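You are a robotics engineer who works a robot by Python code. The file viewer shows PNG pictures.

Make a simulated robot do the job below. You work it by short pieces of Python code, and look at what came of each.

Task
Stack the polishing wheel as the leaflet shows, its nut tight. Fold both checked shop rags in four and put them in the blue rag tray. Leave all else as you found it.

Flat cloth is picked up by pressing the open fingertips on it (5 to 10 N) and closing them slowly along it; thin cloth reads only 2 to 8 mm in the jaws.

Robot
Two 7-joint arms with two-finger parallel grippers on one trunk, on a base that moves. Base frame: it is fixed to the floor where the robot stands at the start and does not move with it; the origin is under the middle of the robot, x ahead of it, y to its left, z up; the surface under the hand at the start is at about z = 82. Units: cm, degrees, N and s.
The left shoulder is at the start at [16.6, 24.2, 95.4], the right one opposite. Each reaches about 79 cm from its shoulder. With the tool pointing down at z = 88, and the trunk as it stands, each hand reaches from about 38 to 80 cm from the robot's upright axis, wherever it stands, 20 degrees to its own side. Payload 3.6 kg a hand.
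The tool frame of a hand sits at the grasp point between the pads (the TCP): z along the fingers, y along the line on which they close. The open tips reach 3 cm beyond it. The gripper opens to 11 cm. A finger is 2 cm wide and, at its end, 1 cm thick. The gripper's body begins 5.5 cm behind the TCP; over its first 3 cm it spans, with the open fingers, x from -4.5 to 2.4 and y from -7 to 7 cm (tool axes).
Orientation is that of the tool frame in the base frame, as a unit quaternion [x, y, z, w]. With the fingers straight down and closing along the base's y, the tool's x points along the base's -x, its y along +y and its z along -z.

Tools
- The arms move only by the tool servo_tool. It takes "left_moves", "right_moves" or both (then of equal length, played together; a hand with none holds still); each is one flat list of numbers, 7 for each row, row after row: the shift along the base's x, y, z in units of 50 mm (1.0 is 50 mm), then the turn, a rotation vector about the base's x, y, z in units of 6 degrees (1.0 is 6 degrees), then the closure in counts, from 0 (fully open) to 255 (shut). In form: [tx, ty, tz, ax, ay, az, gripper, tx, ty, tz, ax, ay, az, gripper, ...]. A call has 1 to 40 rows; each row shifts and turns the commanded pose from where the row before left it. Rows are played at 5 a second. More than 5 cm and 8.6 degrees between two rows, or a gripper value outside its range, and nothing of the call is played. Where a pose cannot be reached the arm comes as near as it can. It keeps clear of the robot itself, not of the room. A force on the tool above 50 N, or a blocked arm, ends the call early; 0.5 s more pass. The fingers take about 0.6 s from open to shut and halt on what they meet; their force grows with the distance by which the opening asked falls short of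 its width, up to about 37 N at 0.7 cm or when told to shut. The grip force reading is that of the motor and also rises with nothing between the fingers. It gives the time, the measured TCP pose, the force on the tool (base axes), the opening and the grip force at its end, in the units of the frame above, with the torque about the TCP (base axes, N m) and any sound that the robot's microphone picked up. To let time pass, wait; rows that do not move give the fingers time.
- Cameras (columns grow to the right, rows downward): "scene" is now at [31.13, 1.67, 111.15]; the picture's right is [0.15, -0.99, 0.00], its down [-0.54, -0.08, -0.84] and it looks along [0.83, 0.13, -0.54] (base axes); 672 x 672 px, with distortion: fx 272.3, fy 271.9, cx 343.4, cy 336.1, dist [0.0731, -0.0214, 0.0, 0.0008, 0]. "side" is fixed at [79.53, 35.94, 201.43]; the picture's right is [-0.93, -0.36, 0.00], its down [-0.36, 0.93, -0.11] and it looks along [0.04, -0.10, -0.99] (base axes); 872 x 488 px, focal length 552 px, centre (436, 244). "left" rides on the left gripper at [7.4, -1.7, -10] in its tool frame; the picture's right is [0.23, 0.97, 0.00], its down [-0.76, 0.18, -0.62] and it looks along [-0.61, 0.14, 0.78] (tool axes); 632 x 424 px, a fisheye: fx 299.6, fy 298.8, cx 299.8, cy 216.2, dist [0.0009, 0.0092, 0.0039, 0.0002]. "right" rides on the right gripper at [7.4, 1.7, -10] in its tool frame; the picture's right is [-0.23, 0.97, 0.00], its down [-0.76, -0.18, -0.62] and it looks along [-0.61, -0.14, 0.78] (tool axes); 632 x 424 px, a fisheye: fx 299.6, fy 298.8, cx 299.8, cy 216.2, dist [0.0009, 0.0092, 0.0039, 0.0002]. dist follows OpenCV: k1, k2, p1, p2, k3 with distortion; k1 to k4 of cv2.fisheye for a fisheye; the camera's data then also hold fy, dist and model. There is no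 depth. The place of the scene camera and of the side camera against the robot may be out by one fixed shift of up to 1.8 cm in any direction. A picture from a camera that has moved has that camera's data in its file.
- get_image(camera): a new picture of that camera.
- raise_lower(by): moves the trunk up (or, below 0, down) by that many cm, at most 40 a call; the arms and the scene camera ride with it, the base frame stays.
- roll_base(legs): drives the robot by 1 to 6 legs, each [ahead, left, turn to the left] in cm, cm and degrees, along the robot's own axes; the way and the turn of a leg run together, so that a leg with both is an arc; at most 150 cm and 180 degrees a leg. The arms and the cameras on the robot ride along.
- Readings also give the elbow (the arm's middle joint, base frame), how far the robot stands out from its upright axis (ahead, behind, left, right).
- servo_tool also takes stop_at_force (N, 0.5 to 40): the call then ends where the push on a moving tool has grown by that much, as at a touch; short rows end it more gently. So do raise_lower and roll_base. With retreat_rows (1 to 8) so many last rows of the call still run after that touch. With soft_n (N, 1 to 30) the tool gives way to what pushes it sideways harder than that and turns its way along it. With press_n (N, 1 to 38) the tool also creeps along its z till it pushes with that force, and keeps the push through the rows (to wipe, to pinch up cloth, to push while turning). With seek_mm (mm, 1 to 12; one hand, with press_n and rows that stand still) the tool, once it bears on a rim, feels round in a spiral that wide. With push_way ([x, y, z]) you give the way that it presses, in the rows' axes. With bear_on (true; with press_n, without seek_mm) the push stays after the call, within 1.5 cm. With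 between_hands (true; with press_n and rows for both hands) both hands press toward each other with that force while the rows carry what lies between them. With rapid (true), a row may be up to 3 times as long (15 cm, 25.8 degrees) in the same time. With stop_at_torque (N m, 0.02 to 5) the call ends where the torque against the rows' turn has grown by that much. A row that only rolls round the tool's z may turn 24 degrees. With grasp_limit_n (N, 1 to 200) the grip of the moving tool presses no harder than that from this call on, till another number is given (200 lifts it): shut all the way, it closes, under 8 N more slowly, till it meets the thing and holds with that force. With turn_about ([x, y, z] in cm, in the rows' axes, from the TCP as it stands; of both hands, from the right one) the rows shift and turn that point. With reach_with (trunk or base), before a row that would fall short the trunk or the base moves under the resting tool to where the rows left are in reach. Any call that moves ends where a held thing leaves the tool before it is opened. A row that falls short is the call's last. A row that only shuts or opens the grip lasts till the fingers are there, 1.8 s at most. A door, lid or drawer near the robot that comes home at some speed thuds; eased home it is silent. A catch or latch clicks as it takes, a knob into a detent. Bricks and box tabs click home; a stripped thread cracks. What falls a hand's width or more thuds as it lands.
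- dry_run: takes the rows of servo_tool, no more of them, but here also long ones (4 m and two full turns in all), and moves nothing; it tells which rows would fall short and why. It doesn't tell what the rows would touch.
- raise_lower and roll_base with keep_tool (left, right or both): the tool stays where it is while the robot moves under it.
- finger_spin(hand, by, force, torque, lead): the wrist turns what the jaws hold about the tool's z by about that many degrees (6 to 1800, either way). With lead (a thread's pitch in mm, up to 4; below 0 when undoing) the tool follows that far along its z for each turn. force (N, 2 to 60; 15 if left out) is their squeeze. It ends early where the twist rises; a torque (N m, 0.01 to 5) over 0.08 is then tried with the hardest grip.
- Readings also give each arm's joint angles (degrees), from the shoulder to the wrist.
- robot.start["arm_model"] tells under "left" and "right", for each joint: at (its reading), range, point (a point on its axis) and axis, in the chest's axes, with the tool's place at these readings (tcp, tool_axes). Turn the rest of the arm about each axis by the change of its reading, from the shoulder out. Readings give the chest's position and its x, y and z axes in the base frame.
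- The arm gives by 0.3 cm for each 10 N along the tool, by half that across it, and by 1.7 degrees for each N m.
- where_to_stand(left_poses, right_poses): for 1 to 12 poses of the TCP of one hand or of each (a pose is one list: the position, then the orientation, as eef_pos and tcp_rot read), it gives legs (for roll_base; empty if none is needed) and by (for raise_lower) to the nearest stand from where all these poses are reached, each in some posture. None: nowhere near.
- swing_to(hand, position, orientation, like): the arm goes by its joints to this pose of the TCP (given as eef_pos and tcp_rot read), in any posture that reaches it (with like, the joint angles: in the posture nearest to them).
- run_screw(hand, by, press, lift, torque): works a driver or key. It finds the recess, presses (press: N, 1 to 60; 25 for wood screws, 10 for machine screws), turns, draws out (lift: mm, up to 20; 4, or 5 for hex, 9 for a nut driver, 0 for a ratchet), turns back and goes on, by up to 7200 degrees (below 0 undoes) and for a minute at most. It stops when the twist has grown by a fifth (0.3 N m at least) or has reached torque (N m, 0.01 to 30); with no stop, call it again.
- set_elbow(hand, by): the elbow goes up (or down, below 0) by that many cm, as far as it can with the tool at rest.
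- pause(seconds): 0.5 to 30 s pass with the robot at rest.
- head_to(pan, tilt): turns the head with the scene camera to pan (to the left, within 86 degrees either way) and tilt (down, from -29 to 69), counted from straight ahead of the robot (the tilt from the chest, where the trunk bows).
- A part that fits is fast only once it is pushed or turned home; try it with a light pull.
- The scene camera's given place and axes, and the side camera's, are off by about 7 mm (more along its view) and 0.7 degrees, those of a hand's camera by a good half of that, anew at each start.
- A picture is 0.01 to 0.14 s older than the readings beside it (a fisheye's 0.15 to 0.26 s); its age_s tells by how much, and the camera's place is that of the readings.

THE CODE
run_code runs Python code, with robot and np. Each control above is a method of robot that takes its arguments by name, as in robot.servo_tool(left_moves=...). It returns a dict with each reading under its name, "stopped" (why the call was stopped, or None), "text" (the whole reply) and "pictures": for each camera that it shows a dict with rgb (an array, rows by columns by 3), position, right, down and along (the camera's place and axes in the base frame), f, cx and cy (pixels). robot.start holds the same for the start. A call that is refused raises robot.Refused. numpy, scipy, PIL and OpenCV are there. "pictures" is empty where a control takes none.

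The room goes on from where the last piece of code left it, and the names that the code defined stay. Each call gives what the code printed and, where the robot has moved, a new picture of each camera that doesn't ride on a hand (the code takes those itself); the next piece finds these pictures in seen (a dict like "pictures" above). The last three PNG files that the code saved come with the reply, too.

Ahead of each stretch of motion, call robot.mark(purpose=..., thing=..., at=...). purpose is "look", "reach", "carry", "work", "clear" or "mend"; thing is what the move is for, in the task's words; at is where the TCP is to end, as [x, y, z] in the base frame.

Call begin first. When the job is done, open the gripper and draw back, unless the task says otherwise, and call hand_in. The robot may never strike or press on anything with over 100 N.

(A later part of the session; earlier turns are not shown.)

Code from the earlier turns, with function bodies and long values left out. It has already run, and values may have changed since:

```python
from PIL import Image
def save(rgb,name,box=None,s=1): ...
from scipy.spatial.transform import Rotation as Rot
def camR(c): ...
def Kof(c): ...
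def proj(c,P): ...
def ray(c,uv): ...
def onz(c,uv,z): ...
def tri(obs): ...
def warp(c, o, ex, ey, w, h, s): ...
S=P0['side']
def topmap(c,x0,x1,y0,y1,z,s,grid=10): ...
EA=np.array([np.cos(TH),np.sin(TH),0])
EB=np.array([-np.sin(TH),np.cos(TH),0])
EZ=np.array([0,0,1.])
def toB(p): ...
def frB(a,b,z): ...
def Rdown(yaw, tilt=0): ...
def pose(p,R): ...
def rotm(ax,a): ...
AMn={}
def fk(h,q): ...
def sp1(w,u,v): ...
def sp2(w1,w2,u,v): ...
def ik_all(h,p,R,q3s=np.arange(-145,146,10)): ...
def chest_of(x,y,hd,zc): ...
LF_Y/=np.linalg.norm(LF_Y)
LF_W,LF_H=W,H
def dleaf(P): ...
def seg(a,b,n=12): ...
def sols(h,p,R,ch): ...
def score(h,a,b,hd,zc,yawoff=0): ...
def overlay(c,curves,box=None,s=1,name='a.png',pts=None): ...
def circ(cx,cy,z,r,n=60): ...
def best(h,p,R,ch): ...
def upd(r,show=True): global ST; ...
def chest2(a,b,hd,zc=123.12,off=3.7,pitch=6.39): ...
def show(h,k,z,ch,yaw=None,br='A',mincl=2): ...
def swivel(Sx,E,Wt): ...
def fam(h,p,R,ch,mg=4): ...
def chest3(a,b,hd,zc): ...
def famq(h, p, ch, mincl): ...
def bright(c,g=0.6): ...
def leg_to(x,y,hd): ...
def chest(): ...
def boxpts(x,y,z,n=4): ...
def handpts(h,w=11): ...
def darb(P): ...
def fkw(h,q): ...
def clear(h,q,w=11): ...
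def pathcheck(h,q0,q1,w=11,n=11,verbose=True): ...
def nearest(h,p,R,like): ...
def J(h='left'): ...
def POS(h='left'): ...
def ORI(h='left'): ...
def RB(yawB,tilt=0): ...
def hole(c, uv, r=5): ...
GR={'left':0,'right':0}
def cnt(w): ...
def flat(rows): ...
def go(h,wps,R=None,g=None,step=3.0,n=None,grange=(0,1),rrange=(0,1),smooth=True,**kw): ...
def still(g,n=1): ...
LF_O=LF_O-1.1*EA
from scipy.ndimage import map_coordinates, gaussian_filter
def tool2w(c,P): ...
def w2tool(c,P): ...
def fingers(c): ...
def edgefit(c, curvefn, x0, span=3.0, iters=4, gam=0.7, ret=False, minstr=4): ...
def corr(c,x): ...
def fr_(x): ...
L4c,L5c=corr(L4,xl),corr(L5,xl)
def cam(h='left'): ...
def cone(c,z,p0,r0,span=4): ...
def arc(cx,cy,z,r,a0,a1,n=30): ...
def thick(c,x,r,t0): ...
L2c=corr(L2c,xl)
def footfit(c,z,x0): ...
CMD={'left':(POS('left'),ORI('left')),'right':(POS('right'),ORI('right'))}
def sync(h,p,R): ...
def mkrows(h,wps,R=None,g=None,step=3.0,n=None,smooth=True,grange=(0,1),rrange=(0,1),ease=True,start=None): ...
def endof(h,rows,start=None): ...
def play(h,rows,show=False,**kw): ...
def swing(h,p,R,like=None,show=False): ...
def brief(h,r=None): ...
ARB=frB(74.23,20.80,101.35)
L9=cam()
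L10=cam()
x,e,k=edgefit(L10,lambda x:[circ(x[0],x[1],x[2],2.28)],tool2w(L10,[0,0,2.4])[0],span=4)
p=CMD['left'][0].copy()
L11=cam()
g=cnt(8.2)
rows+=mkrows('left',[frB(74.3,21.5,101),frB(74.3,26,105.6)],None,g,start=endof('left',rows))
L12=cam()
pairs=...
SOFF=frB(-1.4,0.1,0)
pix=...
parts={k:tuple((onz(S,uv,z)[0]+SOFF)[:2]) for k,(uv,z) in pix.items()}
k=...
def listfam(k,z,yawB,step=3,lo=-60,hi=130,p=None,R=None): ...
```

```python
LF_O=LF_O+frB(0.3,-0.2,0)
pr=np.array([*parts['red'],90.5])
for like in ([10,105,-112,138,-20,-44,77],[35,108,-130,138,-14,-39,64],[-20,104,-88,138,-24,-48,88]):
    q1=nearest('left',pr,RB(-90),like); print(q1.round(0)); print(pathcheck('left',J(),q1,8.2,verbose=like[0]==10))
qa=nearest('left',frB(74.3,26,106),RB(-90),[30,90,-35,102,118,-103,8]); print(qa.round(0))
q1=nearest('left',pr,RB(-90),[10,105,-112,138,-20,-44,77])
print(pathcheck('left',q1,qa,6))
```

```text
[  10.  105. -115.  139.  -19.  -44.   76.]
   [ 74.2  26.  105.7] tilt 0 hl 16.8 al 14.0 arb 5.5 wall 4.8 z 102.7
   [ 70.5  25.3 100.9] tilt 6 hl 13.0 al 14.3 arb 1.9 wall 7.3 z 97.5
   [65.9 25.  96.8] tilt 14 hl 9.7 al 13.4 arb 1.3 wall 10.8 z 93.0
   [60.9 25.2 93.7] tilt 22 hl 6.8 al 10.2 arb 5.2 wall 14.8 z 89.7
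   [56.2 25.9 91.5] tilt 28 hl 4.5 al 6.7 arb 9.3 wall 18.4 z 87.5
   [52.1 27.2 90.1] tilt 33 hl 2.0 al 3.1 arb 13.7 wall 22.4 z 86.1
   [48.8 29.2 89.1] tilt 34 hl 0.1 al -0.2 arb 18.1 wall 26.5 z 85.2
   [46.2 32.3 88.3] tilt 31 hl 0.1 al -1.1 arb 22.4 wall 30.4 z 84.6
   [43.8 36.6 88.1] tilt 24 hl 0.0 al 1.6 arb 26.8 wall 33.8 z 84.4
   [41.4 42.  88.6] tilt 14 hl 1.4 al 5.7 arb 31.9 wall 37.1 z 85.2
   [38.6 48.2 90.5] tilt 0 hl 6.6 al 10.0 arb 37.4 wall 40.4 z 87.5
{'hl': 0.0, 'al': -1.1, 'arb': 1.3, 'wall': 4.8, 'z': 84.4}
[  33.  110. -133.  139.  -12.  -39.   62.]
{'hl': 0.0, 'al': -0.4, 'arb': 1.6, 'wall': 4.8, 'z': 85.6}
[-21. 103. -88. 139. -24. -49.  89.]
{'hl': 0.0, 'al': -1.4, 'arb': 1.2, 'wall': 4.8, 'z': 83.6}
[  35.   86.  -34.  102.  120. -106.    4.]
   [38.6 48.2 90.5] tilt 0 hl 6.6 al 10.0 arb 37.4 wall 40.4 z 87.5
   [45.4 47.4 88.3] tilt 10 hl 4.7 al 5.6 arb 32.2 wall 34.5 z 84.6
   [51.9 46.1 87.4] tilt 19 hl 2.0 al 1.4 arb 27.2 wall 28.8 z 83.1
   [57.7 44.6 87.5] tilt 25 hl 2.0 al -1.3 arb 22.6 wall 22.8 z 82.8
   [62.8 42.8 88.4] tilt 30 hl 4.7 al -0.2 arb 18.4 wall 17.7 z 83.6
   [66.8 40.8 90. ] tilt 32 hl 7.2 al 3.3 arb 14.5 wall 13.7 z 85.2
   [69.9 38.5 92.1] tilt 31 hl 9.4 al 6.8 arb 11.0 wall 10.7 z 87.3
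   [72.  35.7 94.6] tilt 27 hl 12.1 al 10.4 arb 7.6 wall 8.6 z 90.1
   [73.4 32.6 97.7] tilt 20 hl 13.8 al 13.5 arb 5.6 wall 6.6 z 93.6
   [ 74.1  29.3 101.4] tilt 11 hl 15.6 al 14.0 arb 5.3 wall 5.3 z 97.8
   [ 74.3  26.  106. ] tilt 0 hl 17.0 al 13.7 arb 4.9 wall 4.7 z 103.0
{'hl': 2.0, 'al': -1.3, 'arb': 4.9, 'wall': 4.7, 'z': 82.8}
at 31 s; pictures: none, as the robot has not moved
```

```python
def simik(h,q,rows,start,sub=3,lam=0.5,wts=None,verbose=False,w=8):
    q=np.array(q,float); p,R=start; pc,Rc=chest(); rng=AMn[h]['rng']; out=[]
    p0,R0,_=fkw(h,q); dp=p0-p
    for r in rows:
        for s in range(sub):
            p=p+5*np.array(r[:3])/sub; R=Rot.from_rotvec(np.radians(6*np.array(r[3:6]))/sub)*R
            for it in range(4):
                pt,Rt,pts,ax=fk(h,q); e=np.r_[Rc.T@(p+dp-pc)-pt,20*Rot.from_matrix(Rc.T@R.as_matrix()@Rt.T).as_rotvec()]
                Jm=np.vstack([np.cross(ax,pt-pts).T,20*ax.T]); free=np.ones(7) if wts is None else np.array(wts,float)
                for k in range(3):
                    Jf=Jm*free; dq=np.degrees(free*(Jf.T@np.linalg.solve(Jf@Jf.T+lam**2*np.eye(6),e)))
                    bad=((q+dq<rng[:,0])|(q+dq>rng[:,1]))&(free>0)
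                    if not bad.any(): break
                    free=free*(~bad)
                q=np.clip(q+dq,rng[:,0],rng[:,1])
        out.append(q.copy())
        if verbose:
            pt,Rt,pts=fkw(h,q); c=clear(h,q,w); print('  ',toB(pt).round(1),q.round(0),'E',toB(pts[3]).round(0),'err %.1f'%np.linalg.norm(pt-p-dp),'hl %.1f al %.1f'%(c['hl'],c['al']))
    return np.array(out)
def test(q0,p0,wps):
    st=(frB(*p0),RB(-90)); rows=mkrows('left',[frB(*w) for w in wps],start=st); return simik('left',q0,rows,st)[-1].round(0)
print(test([42.5,97.9,-45.4,126.7,-118.6,96.8,138],(64,25,108),[(62.3,24.7,100),(61.2,24.4,91)]),[29,84,-60,121,-135,75,156])
print(test([25,76,-62,112,-140,71,157],(61.3,24,85),[(62.8,22.8,101),(67.7,20.9,106.3)]),[45,83,-44,116,-131,109,131])
print(test([45,83,-44,116,-131,109,131],(67.7,20.9,106.3),[(74.2,20.7,105)]),[49,77,-45,100,-136,113,119])
print(test([40,72,-46,94,-135,98,123],(74.4,20.7,96.4),[(74.3,21.5,101),(74.3,26,105.6)]),[42,87,-42,102,-125,103,118])
for yaw in (-90,-40):
    rows=mkrows('left',[frB(69,41,101),frB(57,51,95),frB(46,51.5,91.5),pr],RB(yaw),step=4)
    simik('left',J(),rows,CMD['left'],verbose=True); print(robot.dry_run(left_moves=flat(rows))['text'])
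```

```text
[  30.   84.  -61.  120. -135.   75.  156.] [29, 84, -60, 121, -135, 75, 156]
[  46.   84.  -45.  117. -130.  108.  133.] [45, 83, -44, 116, -131, 109, 131]
[  49.   76.  -46.  100. -136.  112.  119.] [49, 77, -45, 100, -136, 113, 119]
[  44.   86.  -43.  101. -127.  105.  117.] [42, 87, -42, 102, -125, 103, 118]
   [ 73.7  27.8 105.3] [  39.   92.  -44.  104. -121.   97.  119.] E [ 57.  51. 129.] err 0.0 hl 16.3 al 15.2
   [ 73.   30.  104.7] [  38.   97.  -48.  106. -115.   90.  121.] E [ 55.  52. 131.] err 0.0 hl 15.6 al 16.6
   [ 72.1  32.6 104. ] [  38.  102.  -53.  108. -109.   82.  121.] E [ 54.  53. 133.] err 0.0 hl 14.7 al 17.9
   [ 71.1  35.4 103.1] [  38.  107.  -59.  109. -105.   75.  121.] E [ 53.  54. 135.] err 0.0 hl 13.8 al 18.7
   [ 70.   38.3 102.1] [  39.  111.  -66.  110. -101.   68.  119.] E [ 51.  55. 136.] err 0.0 hl 12.7 al 17.9
   [ 68.8  41.3 101. ] [ 40. 114. -72. 111. -98.  61. 117.] E [ 50.  55. 137.] err 0.0 hl 11.6 al 17.0
   [66.9 44.3 99.7] [ 41. 117. -80. 112. -96.  54. 116.] E [ 49.  56. 138.] err 0.0 hl 10.4 al 15.7
   [64.1 47.  98.3] [ 42. 120. -88. 115. -95.  47. 116.] E [ 47.  56. 139.] err 0.0 hl 9.5 al 13.9
   [60.9 49.2 96.8] [ 43. 123. -95. 118. -96.  40. 117.] E [ 46.  57. 140.] err 0.0 hl 9.6 al 12.3
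   [57.7 50.7 95.5] [  43.  124. -102.  120.  -99.   33.  121.] E [ 45.  57. 140.] err 0.0 hl 10.5 al 11.2
   [54.5 51.7 94.2] [  43.  125. -109.  122. -106.   27.  128.] E [ 45.  57. 140.] err 0.0 hl 10.0 al 10.4
   [51.  52.2 93. ] [  47.  126. -118.  125. -120.   24.  139.] E [ 44.  58. 139.] err 0.0 hl 10.0 al 9.9
   [47.6 52.  92. ] [  54.  128. -127.  129. -134.   26.  146.] E [ 41.  59. 138.] err 0.0 hl 9.8 al 9.7
   [44.8 51.1 91.4] [  61.  131. -134.  132. -144.   30.  150.] E [ 39.  60. 137.] err 0.0 hl 8.9 al 9.5
   [42.3 50.1 91. ] [  66.  134. -141.  135. -153.   34.  151.] E [ 37.  61. 136.] err 0.0 hl 8.0 al 9.5
   [40.2 49.1 90.8] [  69.  136. -146.  138. -160.   38.  152.] E [ 35.  61. 135.] err 0.0 hl 7.1 al 9.8
   [38.9 48.4 91.1] [  69.  136. -147.  139. -161.   39.  153.] E [ 35.  61. 136.] err 0.6 hl 6.7 al 9.9
every row is in reach
   [ 73.7  27.8 105.3] [  39.   92.  -44.  104. -121.   97.  121.] E [ 57.  51. 129.] err 0.0 hl 16.4 al 15.2
   [ 73.   30.  104.7] [  38.   97.  -48.  106. -115.   90.  125.] E [ 55.  52. 131.] err 0.0 hl 15.6 al 16.6
   [ 72.1  32.6 104. ] [  38.  102.  -53.  108. -109.   82.  128.] E [ 54.  53. 133.] err 0.0 hl 14.6 al 17.8
   [ 71.1  35.4 103.1] [  39.  107.  -59.  109. -105.   75.  130.] E [ 53.  54. 135.] err 0.0 hl 13.6 al 18.6
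   [ 70.   38.3 102.1] [  40.  111.  -66.  110. -101.   68.  132.] E [ 51.  55. 136.] err 0.0 hl 12.5 al 17.9
   [ 68.8  41.3 101. ] [ 41. 114. -73. 111. -98.  62. 133.] E [ 50.  55. 137.] err 0.0 hl 11.9 al 17.0
   [66.9 44.3 99.7] [ 42. 117. -80. 112. -96.  55. 135.] E [ 49.  56. 138.] err 0.0 hl 10.9 al 15.7
   [64.1 47.  98.3] [ 43. 120. -88. 115. -95.  48. 139.] E [ 47.  56. 139.] err 0.0 hl 9.4 al 13.9
   [60.9 49.2 96.8] [ 44. 123. -96. 118. -96.  40. 144.] E [ 46.  57. 139.] err 0.0 hl 8.2 al 12.3
   [57.7 50.7 95.5] [  44.  124. -103.  120. -100.   34.  151.] E [ 45.  57. 140.] err 0.0 hl 8.0 al 11.2
   [54.5 51.7 94.2] [  45.  125. -110.  122. -107.   28.  161.] E [ 44.  58. 140.] err 0.0 hl 8.1 al 10.4
   [51.  52.2 93. ] [  54.  128. -121.  125. -119.   29.  170.] E [ 42.  59. 138.] err 0.0 hl 8.2 al 9.9
   [47.6 52.  92. ] [  67.  135. -131.  129. -129.   38.  169.] E [ 36.  61. 136.] err 0.0 hl 7.9 al 9.7
   [44.8 51.1 91.4] [  74.  140. -136.  132. -138.   43.  172.] E [ 33.  62. 134.] err 0.0 hl 7.1 al 9.5
   [42.3 50.1 91. ] [  79.  146. -141.  135. -144.   48.  172.] E [ 29.  62. 133.] err 0.0 hl 6.8 al 9.5
   [40.6 49.3 90.7] [  79.  146. -143.  136. -143.   48.  172.] E [ 29.  62. 133.] err 0.5 hl 7.0 al 9.6
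   [39.3 48.7 90.7] [  79.  146. -144.  136. -142.   48.  172.] E [ 29.  62. 133.] err 0.9 hl 6.8 al 9.7
every row is in reach
at 31 s; pictures: scene, side
```

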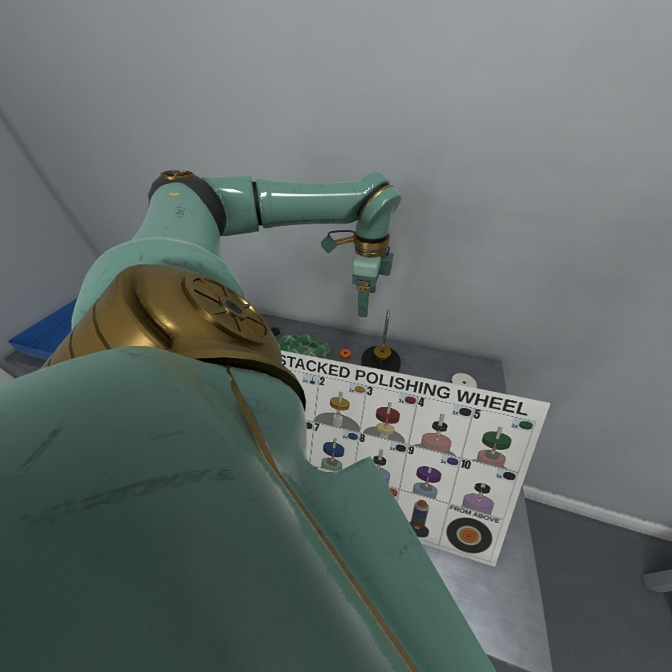

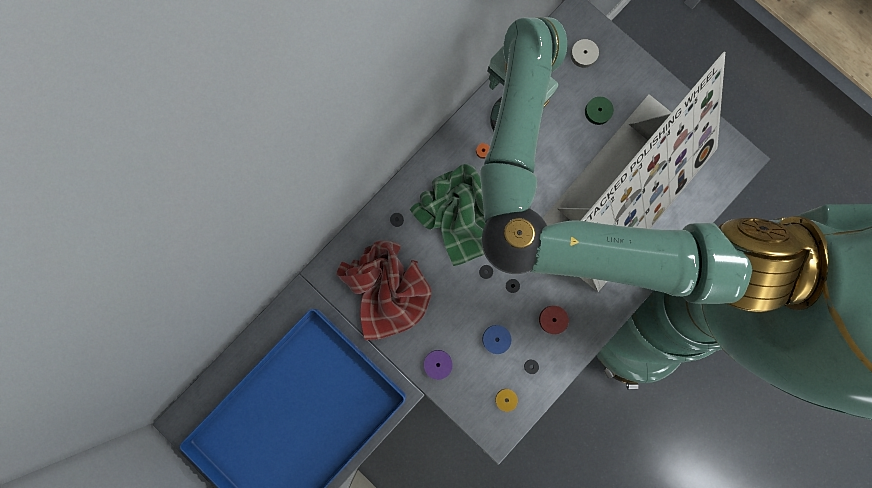

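```python
def summ(h,Q,w=8):
    rng=AMn[h]['rng']; mg=np.minimum(Q-rng[:,0],rng[:,1]-Q).min(0); cs=[clear(h,q,w) for q in Q]
    return 'end %s margins %s maxstep %.0f hl %.1f al %.1f arb %.1f'%(Q[-1].round(0),mg.round(0),np.abs(np.diff(Q,axis=0)).max(),min(c['hl'] for c in cs),min(c['al'] for c in cs),min(c['arb'] for c in cs))
pl=np.array([*parts['red'],85.1])
for wps in ([(69,41,101),(57,51,95),(46,51.5,91.5)],[(70,44,100),(58,57,93),(45,56,90.5)],[(70,45,98),(57,61,91),(44,58,89.5)],[(69,42,96),(57,52,90),(46,52,89)],[(66,40,100),(56,48,94),(46,49,91)]):
  for yaw in (-90,-125):
    ph=np.array([*parts['red'],89.5])
    rows=mkrows('left',[frB(*w) for w in wps]+[ph],RB(yaw),step=4); rows+=mkrows('left',[pl],start=endof('left',rows))
    Q=simik('left',J(),rows,CMD['left']); print(wps,yaw,summ('left',Q),'| err %.1f'%np.linalg.norm(fkw('left',Q[-1])[0]-pl), robot.dry_run(left_moves=flat(rows))['text'][:150])
```

```text
[(69, 41, 101), (57, 51, 95), (46, 51.5, 91.5)] -90 end [  64.  118. -145.  131. -158.   31.  168.] margins [101.  12.   2.   7.   6.  67.   4.] maxstep 14 hl 6.5 al 7.3 arb 6.5 | err 3.1 every row is in reach
[(69, 41, 101), (57, 51, 95), (46, 51.5, 91.5)] -125 end [  61.  114. -145.  130. -161.   28.  141.] margins [103.  15.   2.   7.   3.  67.  31.] maxstep 15 hl 4.8 al 7.2 arb 6.4 | err 2.5 every row is in reach
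[(70, 44, 100), (58, 57, 93), (45, 56, 90.5)] -90 end [  88.  147. -147.  130. -142.   54.  117.] margins [82.  0.  0.  6. 13. 66. 31.] maxstep 24 hl 6.7 al 8.6 arb 6.8 | err 3.6 every row is in reach
[(70, 44, 100), (58, 57, 93), (45, 56, 90.5)] -125 end [  87.  146. -147.  131. -142.   53.   84.] margins [83.  1.  0.  6. 13. 66. 55.] maxstep 24 hl 4.9 al 8.6 arb 6.7 | err 3.6 every row is in reach
[(70, 45, 98), (57, 61, 91), (44, 58, 89.5)] -90 end [  14.   94. -118.  131.  -16.  -46.   79.] margins [79. 26. 19.  6. 43. 66. 53.] maxstep 17 hl 6.3 al 8.4 arb 6.6 | err 0.2 every row is in reach
[(70, 45, 98), (57, 61, 91), (44, 58, 89.5)] -125 end [  11.   94. -115.  131.  -16.  -46.   44.] margins [76. 25. 19.  6. 43. 66. 54.] maxstep 19 hl 4.5 al 8.4 arb 6.6 | err 0.2 every row is in reach
[(69, 42, 96), (57, 52, 90), (46, 52, 89)] -90 end [  64.  119. -146.  132. -162.   33.  169.] margins [99. 17.  1.  6.  2. 67.  3.] maxstep 17 hl 6.3 al 7.3 arb 6.3 | err 3.3 every row is in reach
[(69, 42, 96), (57, 52, 90), (46, 52, 89)] -125 end [  61.  114. -146.  130. -163.   29.  142.] margins [98. 17.  1.  6.  1. 67. 30.] maxstep 18 hl 4.8 al 7.1 arb 6.3 | err 2.4 every row is in reach
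[(66, 40, 100), (56, 48, 94), (46, 49, 91)] -90 end [  63.  118. -145.  132. -163.   33.  171.] margins [103.  16.   2.   7.   1.  67.   1.] maxstep 13 hl 6.0 al 6.7 arb 6.3 | err 3.2 every row is in reach
[(66, 40, 100), (56, 48, 94), (46, 49, 91)] -125 end [  60.  113. -145.  130. -164.   29.  144.] margins [103.  17.   2.   7.   0.  67.  28.] maxstep 14 hl 4.8 al 6.7 arb 6.2 | err 2.4 every row is in reach
at 31 s; pictures: scene, side
```

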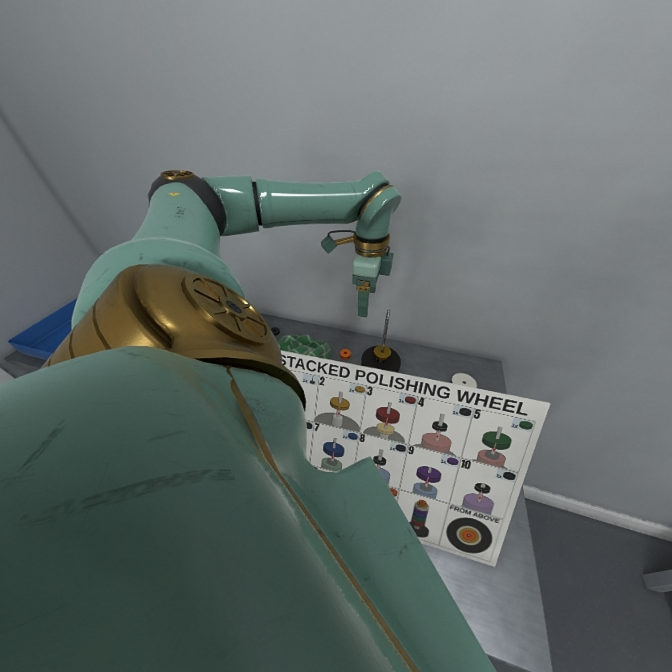

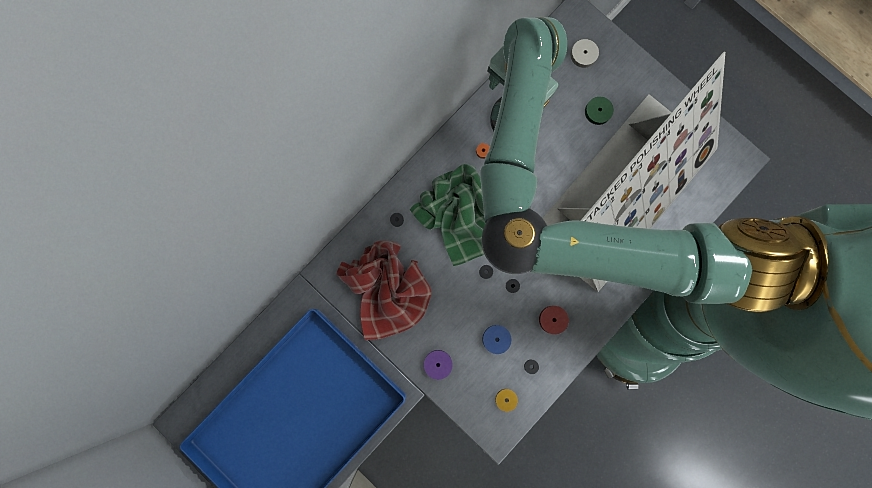

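```python
ph=np.array([*parts['red'],89.5])
rows=mkrows('left',[frB(70,45,98),frB(57,61.5,91),frB(44,58.5,89.5),ph],RB(-90),step=3.8)
Q=simik('left',J(),rows,CMD['left']); print(summ('left',Q))
robot.mark(purpose='reach',thing='red disc',at=list(pl.round(1)))
r=play('left',rows)
c=cam(); save(bright(c,.8)['rgb'],'a.png',None,1.5)
def findpart(c,p,r,z,free_r=True,span=9):
    x,e,k=edgefit(c,lambda x:[circ(x[0],x[1],z,x[2])],[p[0],p[1],r],span=span,iters=6); return x,e,k
def findhole(c,p,z,rad=22):
    # darkest blob near the predicted centre
    g=gaussian_filter(np.asarray(c['rgb'],float).max(2),2.0)-gaussian_filter(np.asarray(c['rgb'],float).max(2),6.0)
    u,v=proj(c,[p[0],p[1],z])[0]; X,Y=np.meshgrid(np.arange(g.shape[1]),np.arange(g.shape[0])); g=np.where(np.hypot(X-u,Y-v)<rad,g,999)
    v,u=np.unravel_index(g.argmin(),g.shape); return onz(c,(u,v),z)[0]
p=findhole(c,parts['red'],83.4); x,e,k=findpart(c,p,3.0,83.4,span=4); print(toB(p),toB([x[0],x[1],0]),x[2],e,k); Lr0=c
```

```text
end [  15.  104. -119.  138.  -18.  -44.   75.] margins [81. 25. 17.  6. 42. 66. 53.] maxstep 18 hl 6.5 al 9.8 arb 6.6
left t 36.5 B [38.55 48.25 89.55] F [-0.2, 0.0, 0.1] M [0.0, -0.01, 0.0] w 8.21 gf 0.1 q [  16.  104. -119.  138.  -18.  -44.   74.] E [ 53.  54. 133.] zc 128.66
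[38.37 48.29 83.4 ] [38.55 48.33  0.  ] 2.987186555190533 0.11215118551840964 0.9333333333333333
at 36 s; pictures: scene, side, a.png
```

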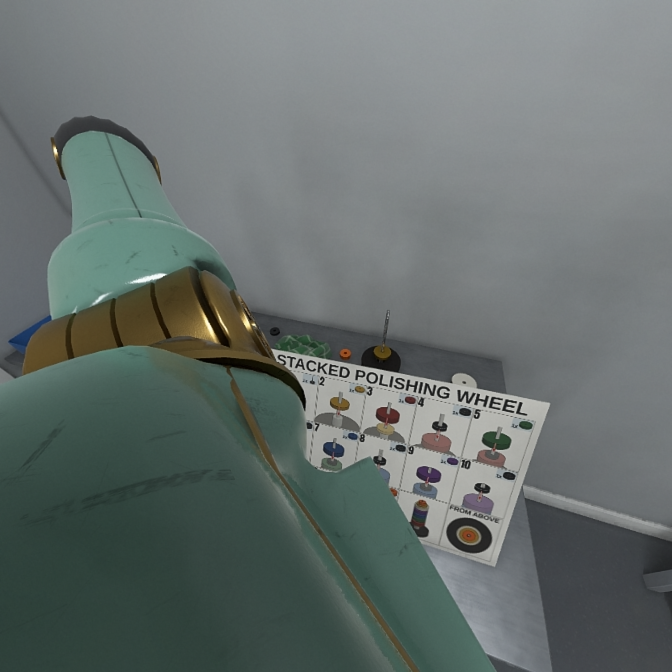

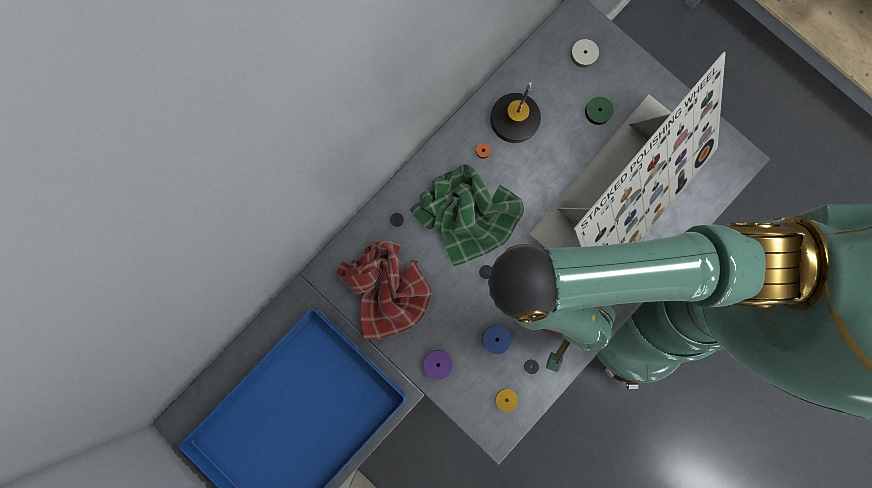

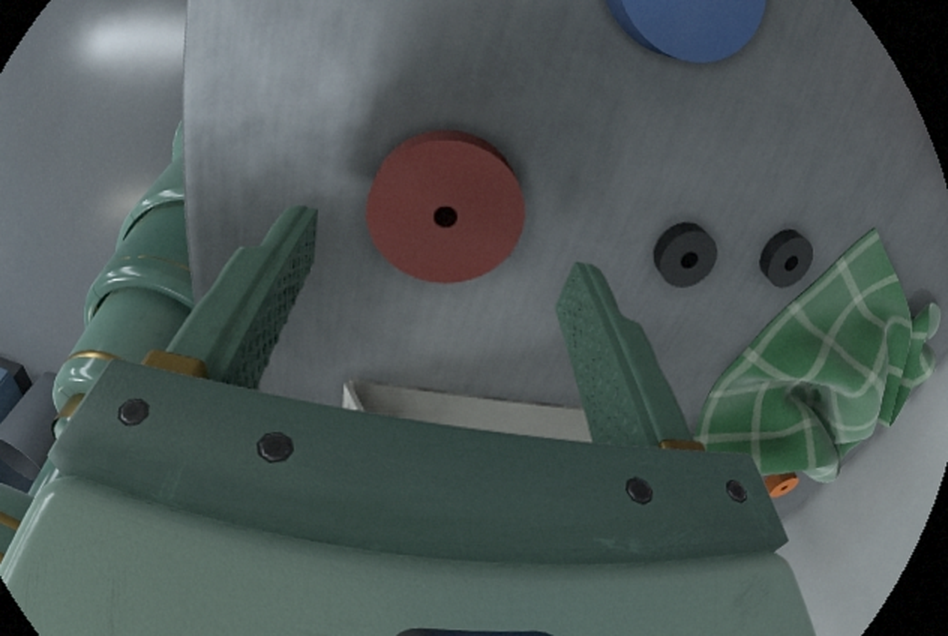

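```python
pl=np.array([x[0],x[1],85.3])
rows=mkrows('left',[pl],step=1.6)
r=play('left',rows); Lr1=cam()
r=play('left',still(255,1),grasp_limit_n=22); Lr2=cam()
for z in (83.1,83.3,83.5,83.7):
    print(z,[cone(c,z,onz(c,proj(c,[x[0],x[1],83.4]),z)[0],3.0,span=6).round(3).tolist() for c in (Lr0,Lr1,Lr2)])
xx,e,k=edgefit(Lr2,lambda x:[circ(x[0],x[1],x[2],3.0)],[x[0],x[1],83.4],span=8,iters=6); print(w2tool(Lr2,xx),e,k,thick(Lr2,xx,3.0,1.6))
overlay(bright(Lr2),[circ(*xx,3.0),circ(*xx,.44),circ(xx[0],xx[1],xx[2]-1.6,3.0)],(190,90,410,260),3)
```

```text
left t 37.6 B [38.47 48.31 85.32] F [-0.2, 0.2, 0.4] M [-0.03, -0.03, 0.01] w 8.21 gf 0.0 q [  16.   95. -120.  131.  -16.  -46.   78.] E [ 54.  54. 128.] zc 128.66
left t 39.0 B [38.55 48.35 85.37] F [-0.1, -0.2, 0.1] M [0.03, -0.01, 0.0] w 5.76 gf 19.0 q [  16.   95. -120.  130.  -17.  -45.   79.] E [ 54.  54. 128.] zc 128.66
83.1 [[53.774, 30.324, 3.045], [53.714, 30.449, 3.006], [53.769, 30.26, 3.098]]
83.3 [[53.79, 30.415, 3.007], [53.737, 30.574, 2.954], [53.792, 30.388, 3.044]]
83.5 [[53.806, 30.507, 2.968], [53.759, 30.698, 2.901], [53.815, 30.516, 2.99]]
83.7 [[53.822, 30.598, 2.929], [53.781, 30.823, 2.849], [53.838, 30.645, 2.936]]
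[[0.02 0.01 1.91]] 0.1488114841271224 0.8333333333333334 (array([1.6]), np.float64(0.04973621421491073), 1.0)
at 39 s; pictures: scene, side, a.png
```

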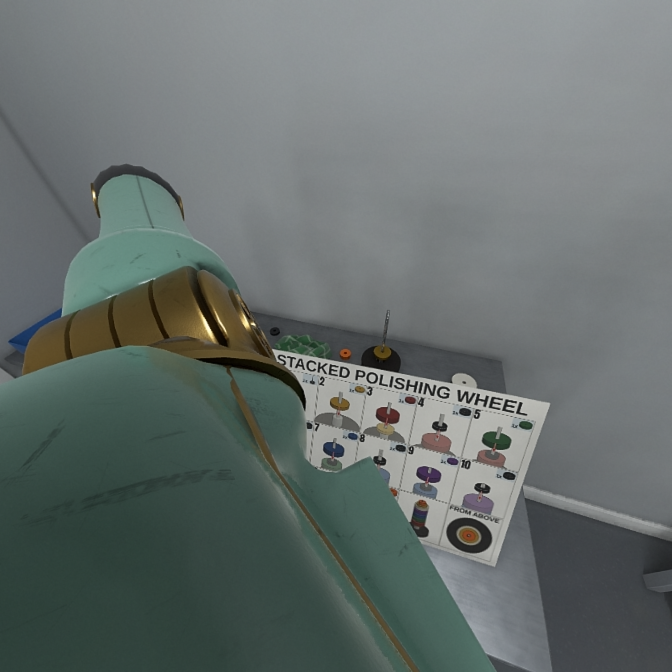

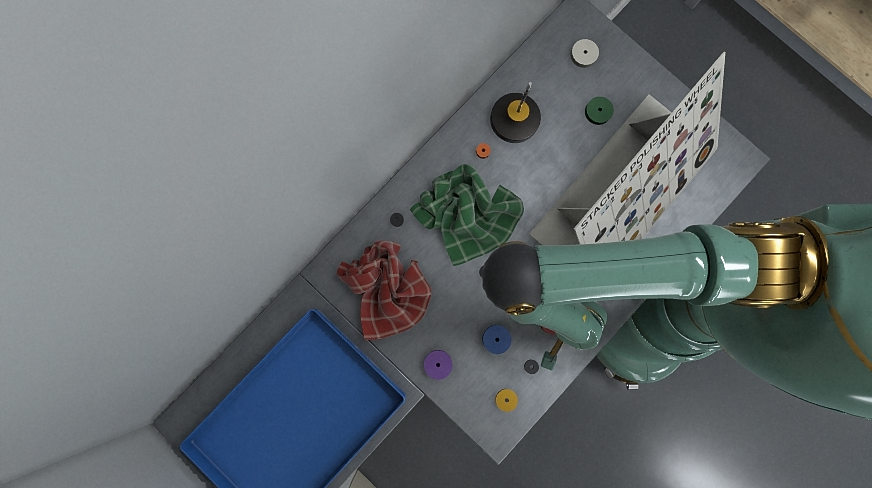

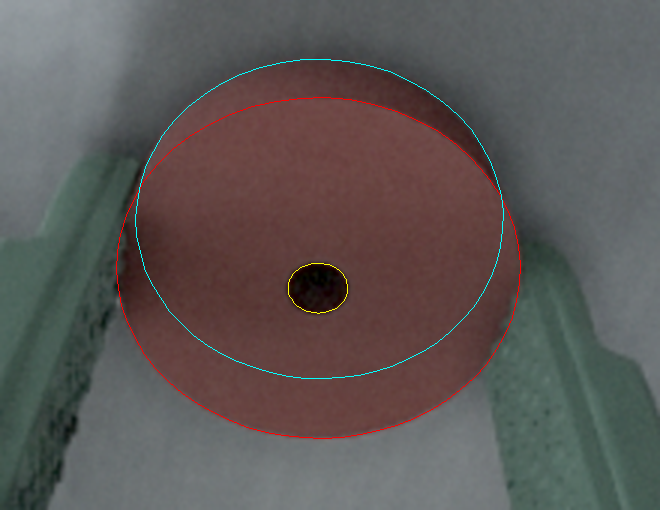

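```python
_cam1=cam
def cam(h='left',n=3):
    _cam1(h); cs=[_cam1(h) for i in range(n)]; c=cs[-1]
    if n>1: c['rgb']=np.mean([np.asarray(k['rgb'],float) for k in cs[1:]],0)
    return c
pst=frB(74.35,26.0,106.0)
for wps in ([(39,49,89),(48,52,93),(63,47,101),(72,35,105.5)],[(39.5,49.5,89),(48,56,91),(58,59,93),(69,46,100),(73.5,34,105)]):
    rows=mkrows('left',[frB(*w) for w in wps]+[pst],RB(-90),step=3.5); Q=simik('left',J(),rows,CMD['left']); print(summ('left',Q),len(rows))
```

```text
end [-31. 147. -26. 102. -25.  38.  99.] margins [ 35.   0.  27.   8. 139. 119.  73.] maxstep 9 hl 6.7 al 9.3 arb 5.5 21
end [-25. 134. -18. 102. -56.  47. 118.] margins [ 41.  13.  27.   9. 106. 117.  54.] maxstep 10 hl 6.8 al 9.3 arb 5.5 24
at 39 s; pictures: none, as the robot has not moved
```

```python
QST=nearest('left',pst,RB(-90),[42,87,-42,102,-125,103,118]); print(QST.round(1))
for wps in ([(39,49,89),(48,52.5,93),(60,51,100)],[(39,49,89),(48,53,93),(64,50,102)],[(39.5,49.5,89),(48,56,91),(60,57,96)],[(39,49,89),(48,52,93),(63,47,102),(69,42,106)]):
    rows=mkrows('left',[frB(*w) for w in wps],RB(-90),step=3.5); Q=simik('left',J(),rows,CMD['left']); print(summ('left',Q),len(rows))
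    print(pathcheck('left',Q[-1],QST,6,n=7))
```

```text
[  42.9   86.8  -43.   101.7 -126.1  104.4  117.4]
end [  1. 131. -80. 119. -24.  14.  69.] margins [ 67.  16.  27.   8. 140. 120.  94.] maxstep 10 hl 6.8 al 9.3 arb 28.4 11
code21:23: RuntimeWarning: invalid value encountered in arccos
  if verbose: print('  ',toB(p).round(1),'tilt %.0f'%np.degrees(np.arccos(-R[2,2])),' '.join('%s %.1f'%kv for kv in c.items()))
   [ 60.   51.1 100.1] tilt nan hl 11.1 al 14.7 arb 28.4 wall 19.0 z 97.1
   [60.1 44.4 98.1] tilt 13 hl 7.3 al 13.0 arb 21.8 wall 17.3 z 94.4
   [60.8 39.2 97.5] tilt 19 hl 6.0 al 13.0 arb 16.1 wall 15.2 z 93.5
   [62.8 35.3 98. ] tilt 20 hl 7.7 al 14.5 arb 11.2 wall 12.5 z 93.8
   [66.2 32.  99.4] tilt 16 hl 10.1 al 16.2 arb 7.2 wall 10.0 z 95.3
   [ 70.3  28.9 102. ] tilt 8 hl 13.2 al 15.8 arb 5.7 wall 7.0 z 98.4
   [ 74.4  26.  106. ] tilt 0 hl 17.0 al 14.0 arb 4.8 wall 4.6 z 103.0
{'hl': 6.0, 'al': 13.0, 'arb': 4.8, 'wall': 4.6, 'z': 93.5}
end [ -1. 132. -74. 114. -28.  23.  72.] margins [ 65.  15.  27.   8. 136. 120.  95.] maxstep 10 hl 6.7 al 9.3 arb 26.4 12
   [ 64.   50.1 102.1] tilt nan hl 11.9 al 17.5 arb 26.4 wall 15.0 z 99.1
   [ 63.3  44.4 100. ] tilt 11 hl 8.8 al 16.0 arb 21.2 wall 14.1 z 96.3
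   [63.4 39.9 99.2] tilt 17 hl 7.9 al 15.7 arb 16.2 wall 12.9 z 95.1
   [64.8 36.1 99.3] tilt 18 hl 9.2 al 16.4 arb 11.7 wall 10.9 z 95.1
   [ 67.4  32.7 100.3] tilt 14 hl 11.2 al 17.2 arb 8.3 wall 8.9 z 96.3
   [ 70.8  29.4 102.5] tilt 8 hl 13.8 al 15.9 arb 6.3 wall 6.5 z 98.9
   [ 74.4  26.  106. ] tilt 0 hl 17.0 al 14.0 arb 4.8 wall 4.6 z 103.0
{'hl': 7.9, 'al': 14.0, 'arb': 4.8, 'wall': 4.6, 'z': 95.1}
end [ 21. 122. -97. 107. -45.  21.  76.] margins [ 82.  25.  27.   9. 119. 121.  93.] maxstep 11 hl 6.9 al 9.4 arb 33.6 10
   [60.  57.1 96.1] tilt 0 hl 16.9 al 17.7 arb 33.6 wall 19.0 z 93.1
   [61.7 49.4 94.5] tilt 9 hl 12.5 al 15.1 arb 25.9 wall 15.9 z 90.9
   [63.5 43.  94.5] tilt 14 hl 10.1 al 14.2 arb 18.8 wall 13.1 z 90.6
   [65.8 37.7 95.8] tilt 15 hl 10.7 al 14.9 arb 12.8 wall 10.6 z 91.8
   [68.6 33.2 98.1] tilt 11 hl 12.5 al 16.1 arb 8.3 wall 8.1 z 94.3
   [ 71.6  29.3 101.6] tilt 6 hl 14.4 al 15.4 arb 6.3 wall 6.0 z 98.1
   [ 74.4  26.  106. ] tilt 0 hl 17.0 al 14.0 arb 4.8 wall 4.6 z 103.0
{'hl': 10.1, 'al': 14.0, 'arb': 4.8, 'wall': 4.6, 'z': 90.6}
end [-14. 141. -55. 112. -18.  30.  74.] margins [ 52.   6.  27.   8. 142. 120.  94.] maxstep 10 hl 6.8 al 9.3 arb 19.4 15
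   [ 69.   42.1 106.1] tilt 0 hl 12.4 al 20.6 arb 19.4 wall 10.0 z 103.1
   [ 66.9  39.6 104.7] tilt 10 hl 10.9 al 19.9 arb 17.1 wall 10.6 z 101.0
   [ 65.9  37.5 103.7] tilt 16 hl 10.4 al 19.6 arb 15.0 wall 10.5 z 99.6
   [ 66.3  35.5 103. ] tilt 18 hl 10.8 al 19.4 arb 12.4 wall 9.4 z 98.8
   [ 68.1  33.  102.8] tilt 15 hl 12.1 al 18.6 arb 10.1 wall 8.3 z 98.8
   [ 71.   29.9 103.7] tilt 8 hl 14.2 al 16.4 arb 7.0 wall 6.4 z 100.0
   [ 74.4  26.  106. ] tilt 0 hl 17.0 al 14.0 arb 4.8 wall 4.6 z 103.0
{'hl': 10.4, 'al': 14.0, 'arb': 4.8, 'wall': 4.6, 'z': 98.8}
at 39 s; pictures: none, as the robot has not moved
```

```python
pst=frB(74.35,27.8,106.0); QST=nearest('left',pst,RB(-90),[42,88,-42,102,-124,102,118])
robot.mark(purpose='carry',thing='red disc',at=list(frB(74.3,20.7,96.4).round(1)))
r=go('left',[frB(39,49,89),frB(48,53,93),frB(64,50,102)],RB(-90),step=3.5)
pc_=pathcheck('left',J(),QST,6,verbose=False); print(pc_)
assert pc_['hl']>5 and pc_['al']>5 and pc_['arb']>3
r=swing('left',pst,RB(-90),QST)
def inhand(c,r,z0):
    x,e,k=edgefit(c,lambda x:[circ(x[0],x[1],x[2],r)],tool2w(c,[0.1,0,z0])[0],span=7,iters=6); return x,w2tool(c,x)[0],e,k
TIP=frB(74.38,20.76,101.25)
def tipview(c,x=None,r=None,name='a.png'):
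    u,v=proj(c,TIP)[0]; bx=(int(u)-22,int(v)-30,int(u)+22,int(v)+16)
    cc=dict(c); g=np.asarray(c['rgb'],float); sub=g[bx[1]:bx[3],bx[0]:bx[2]]; lo,hi=np.percentile(sub,[2,99.5]); cc['rgb']=np.clip((g-lo)/(hi-lo)*255,0,255)
    a=overlay(cc,[],bx,12,None); b=overlay(cc,[circ(*TIP,.3),np.array([TIP+[0,0,-.15]+.4*EA,TIP+[0,0,-3]+.4*EA]),np.array([TIP+[0,0,-.15]-.4*EA,TIP+[0,0,-3]-.4*EA])],bx,12,None,pts=TIP)
    ims=[a,b]
    if x is not None: ims.append(overlay(bright(c),[circ(*x,r),circ(*x,.44)],(205,80,389,264),3,None))
    Image.fromarray(np.hstack([np.asarray(i) for i in ims])).save(name); print('box',bx,'tip px',u.round(2),v.round(2))
c=cam(); x,xt,e,k=inhand(c,2.95,1.7); print(xt,e,k); tipview(c,x,2.95); Lst=c
L12b=L12; tipview(L12,name='b.png')
```

```text
left t 42.0 B [ 63.93  50.05 102.09] F [-0.3, 0.0, -0.1] M [0.01, -0.03, 0.0] w 5.72 gf 18.8 q [ -1. 132. -74. 114. -26.  23.  71.] E [ 52.  46. 147.] zc 128.66
{'hl': 8.0, 'al': 15.1, 'arb': 6.4, 'wall': 4.7, 'z': 95.5}
left t 44.9 B [ 74.37  27.76 106.02] F [-0.3, 0.1, -0.1] M [-0.01, -0.02, 0.0] w 5.72 gf 18.9 q [  40.   91.  -42.  102. -121.  100.  117.] E [ 57.  51. 129.] zc 128.62
[ 0.11 -0.02  1.75] 0.12247409905033144 0.7666666666666667
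box (251, 218, 295, 264) tip px 273.26 248.81
box (256, 202, 300, 248) tip px 278.97 232.78
at 45 s; pictures: scene, side, a.png, b.png
```

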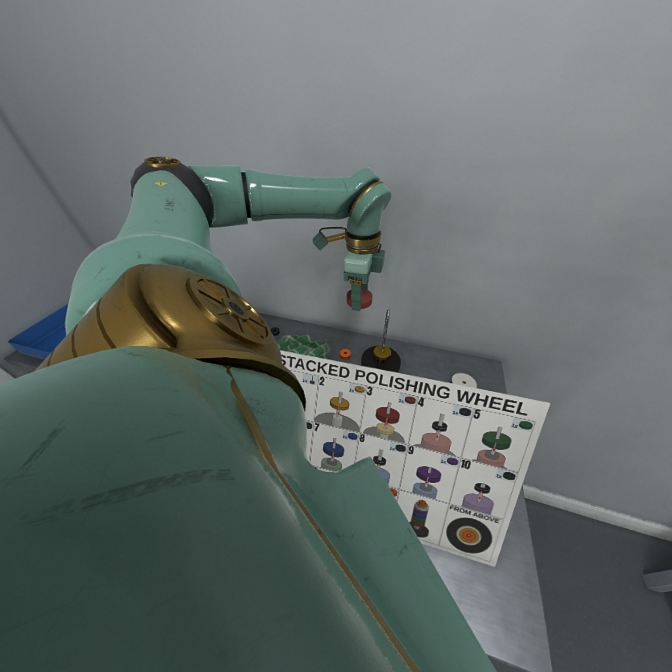

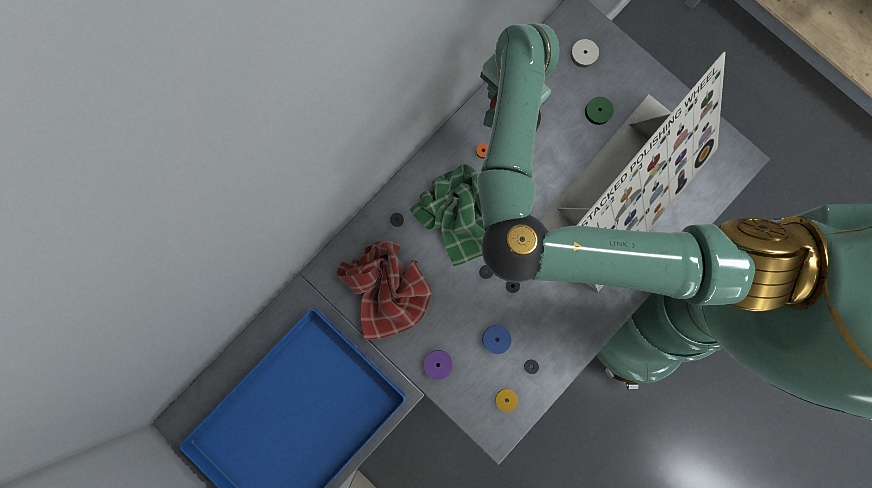

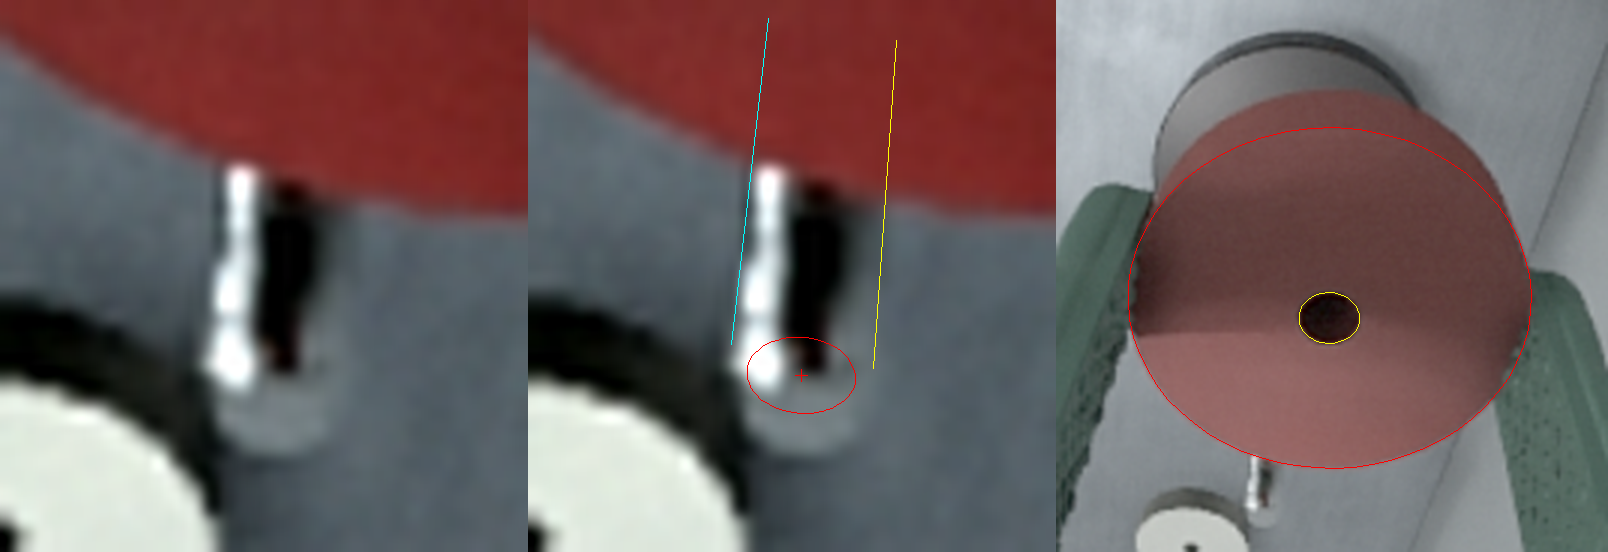

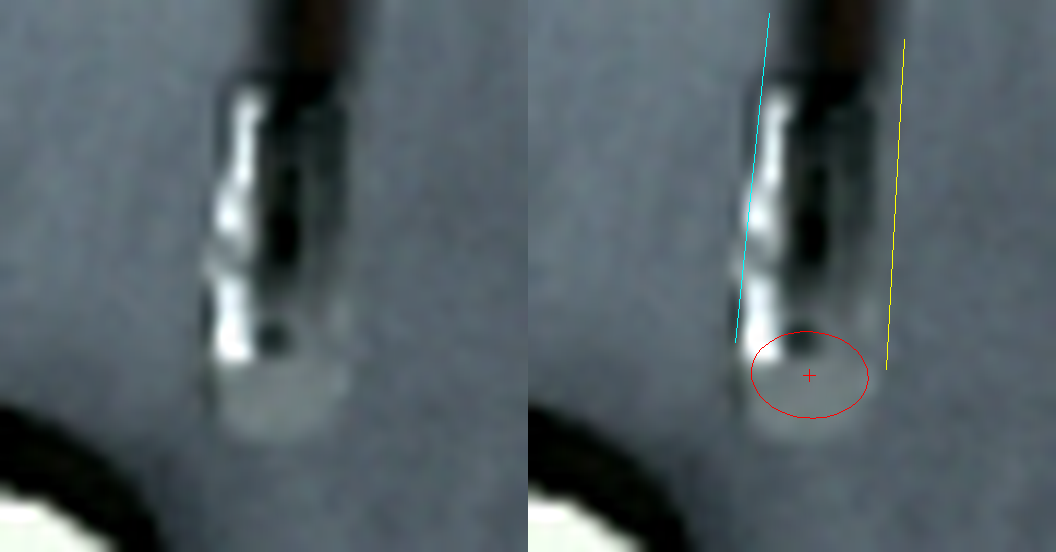

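```python
HOLE=frB(74.39,20.76,0)   # where the hole has to be, in the commanded frame
def over(xt,zb,hole=None):
    # xt: hole in tool frame, zb: part's underside in tool z
    p=(HOLE if hole is None else hole)-RB(-90).apply([xt[0],xt[1],0]); p[2]=101.35+zb+0.45; return p
def lower(zend,slope=-0.012,f=3.5):
    p=CMD['left'][0]; g=GR['left']; rows=[[0,0,-0.05,0,0,0,g]]*5; rest=p[2]-1.25-zend; n=max(1,int(np.ceil(rest/0.5)))
    rows+=[list((slope*EA-EZ)*rest/n/5)+[0,0,0,g]]*n
    return play('left',rows,stop_at_force=f)
p=over([0.11,0,0],3.33)
r=go('left',[p+2.5*EB+0.7*EZ,p],RB(-90),step=2.2)
c=cam()
for cc in (L9,c):
    xx,e,k=edgefit(cc,lambda x:[arc(x[0],x[1],83.7,5.44,0,140,50)],frB(74.25,20.8,0)[:2],span=4); print(toB([*xx,0]),toB([*xx,0])-toB(cc['tcp']),e,k)
r=lower(96.4)
c=cam(); save(bright(c,.7)['rgb'],'b.png',(160,60,440,320),2)
```

```text
left t 46.3 B [ 74.41  20.63 105.17] F [-0.2, -0.1, 0.1] M [0.01, -0.02, 0.01] w 5.72 gf 18.8 q [  48.   76.  -42.   99. -138.  114.  117.] E [ 60.  45. 123.] zc 128.62
[74.42 20.74  0.  ] [   0.26    0.04 -105.04] 0.2127629403014184 1.0
[74.4 20.5  0. ] [  -0.02   -0.14 -105.17] 0.19090148652977695 1.0
left t 50.7 B [74.26 20.62 96.4 ] F [1.0, 1.2, 0.4] M [0.04, -0.06, 0.01] w 5.72 gf 19.4 q [  37.   71.  -43.   95. -137.  100.  122.] E [ 59.  45. 120.] zc 128.62
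at 51 s; pictures: scene, side, b.png
```

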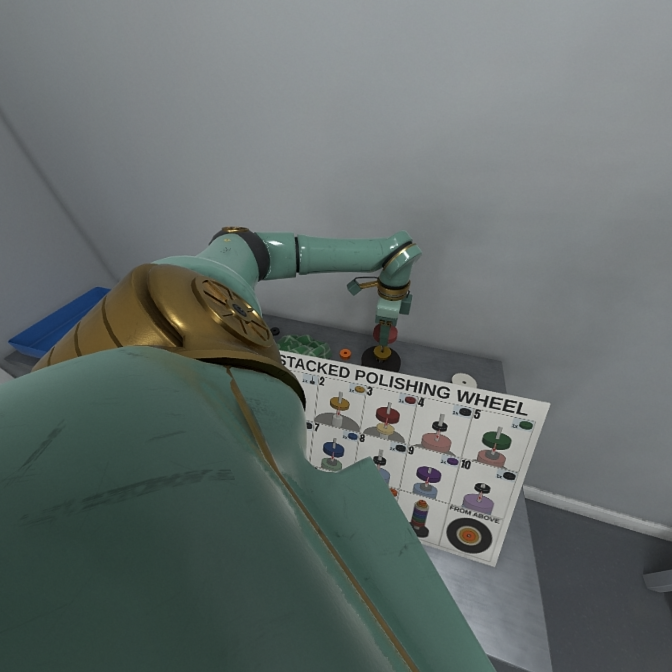

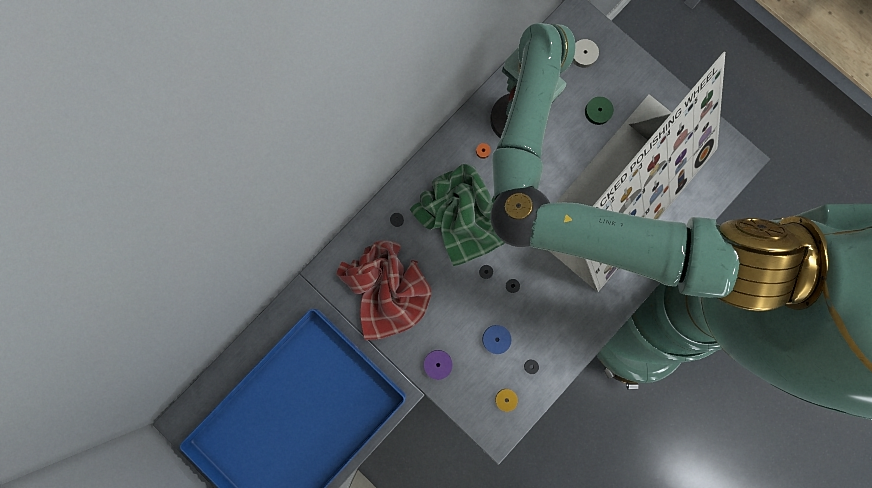

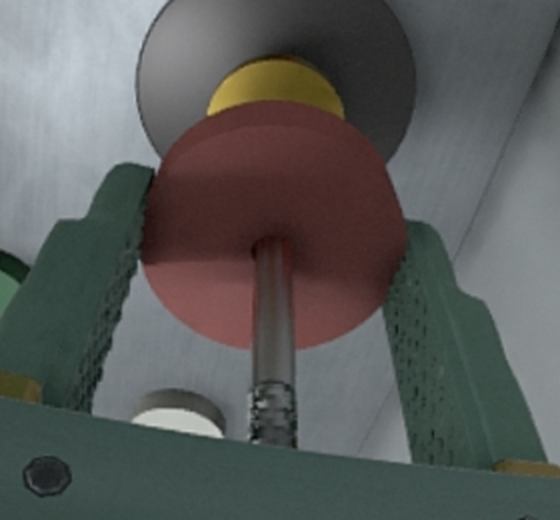

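```python
HOLE=frB(74.39,20.80,0)
def release_go(wopen,wps,gnext,R=None,step=3.5,grange=(0.35,0.8),check=True):
    rows=still(cnt(wopen),2); GR['left']=cnt(wopen); p=CMD['left'][0]
    rows+=mkrows('left',[p+1.2*EB+1.5*EZ]+wps,R or RB(-90),cnt(gnext),step=step,grange=grange)
    Q=simik('left',J(),rows,CMD['left']); print(summ('left',Q[4:]))
    cs=[clear('left',q,8) for q in Q]; assert min(c['hl'] for c in cs)>2.5 and min(c['al'] for c in cs)>2.5
    return play('left',rows)
robot.mark(purpose='reach',thing='black spacer',at=[*np.round(parts['s3'],1),85.0])
ph=np.array([*parts['s3'],88.8])
r=release_go(7.2,[frB(72,33,98.5),frB(63,47,94),ph],4.5)
c=cam(); Ls0=c
p=findhole(c,parts['s3'],82.7,12); x,e,k=findpart(c,p,1.45,82.7,span=4); print(toB(p),toB([x[0],x[1],0]),x[2],e,k, thick(c,[x[0],x[1],82.7],x[2],.85))
overlay(bright(c),[circ(x[0],x[1],82.7,x[2]),circ(x[0],x[1],82.7,.44)],(190,60,450,260),3)
```

```text
end [  28.  111. -102.  116. -119.   16.  153.] margins [88. 32. 45. 28. 37. 71. 19.] maxstep 10 hl 9.2 al 9.0 arb 2.0
left t 54.8 B [55.92 50.46 88.81] F [-0.2, -0.3, 0.2] M [0.05, -0.02, 0.0] w 4.43 gf 0.1 q [  26.  111. -101.  116. -120.   15.  155.] E [ 52.  54. 136.] zc 128.62
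[55.6  50.39 82.7 ] [55.63 50.65  0.  ] 1.466277728618255 0.11209667852333507 0.9333333333333333 (array([0.82]), np.float64(0.0715893353828041), 1.0)
at 55 s; pictures: scene, side, a.png
```

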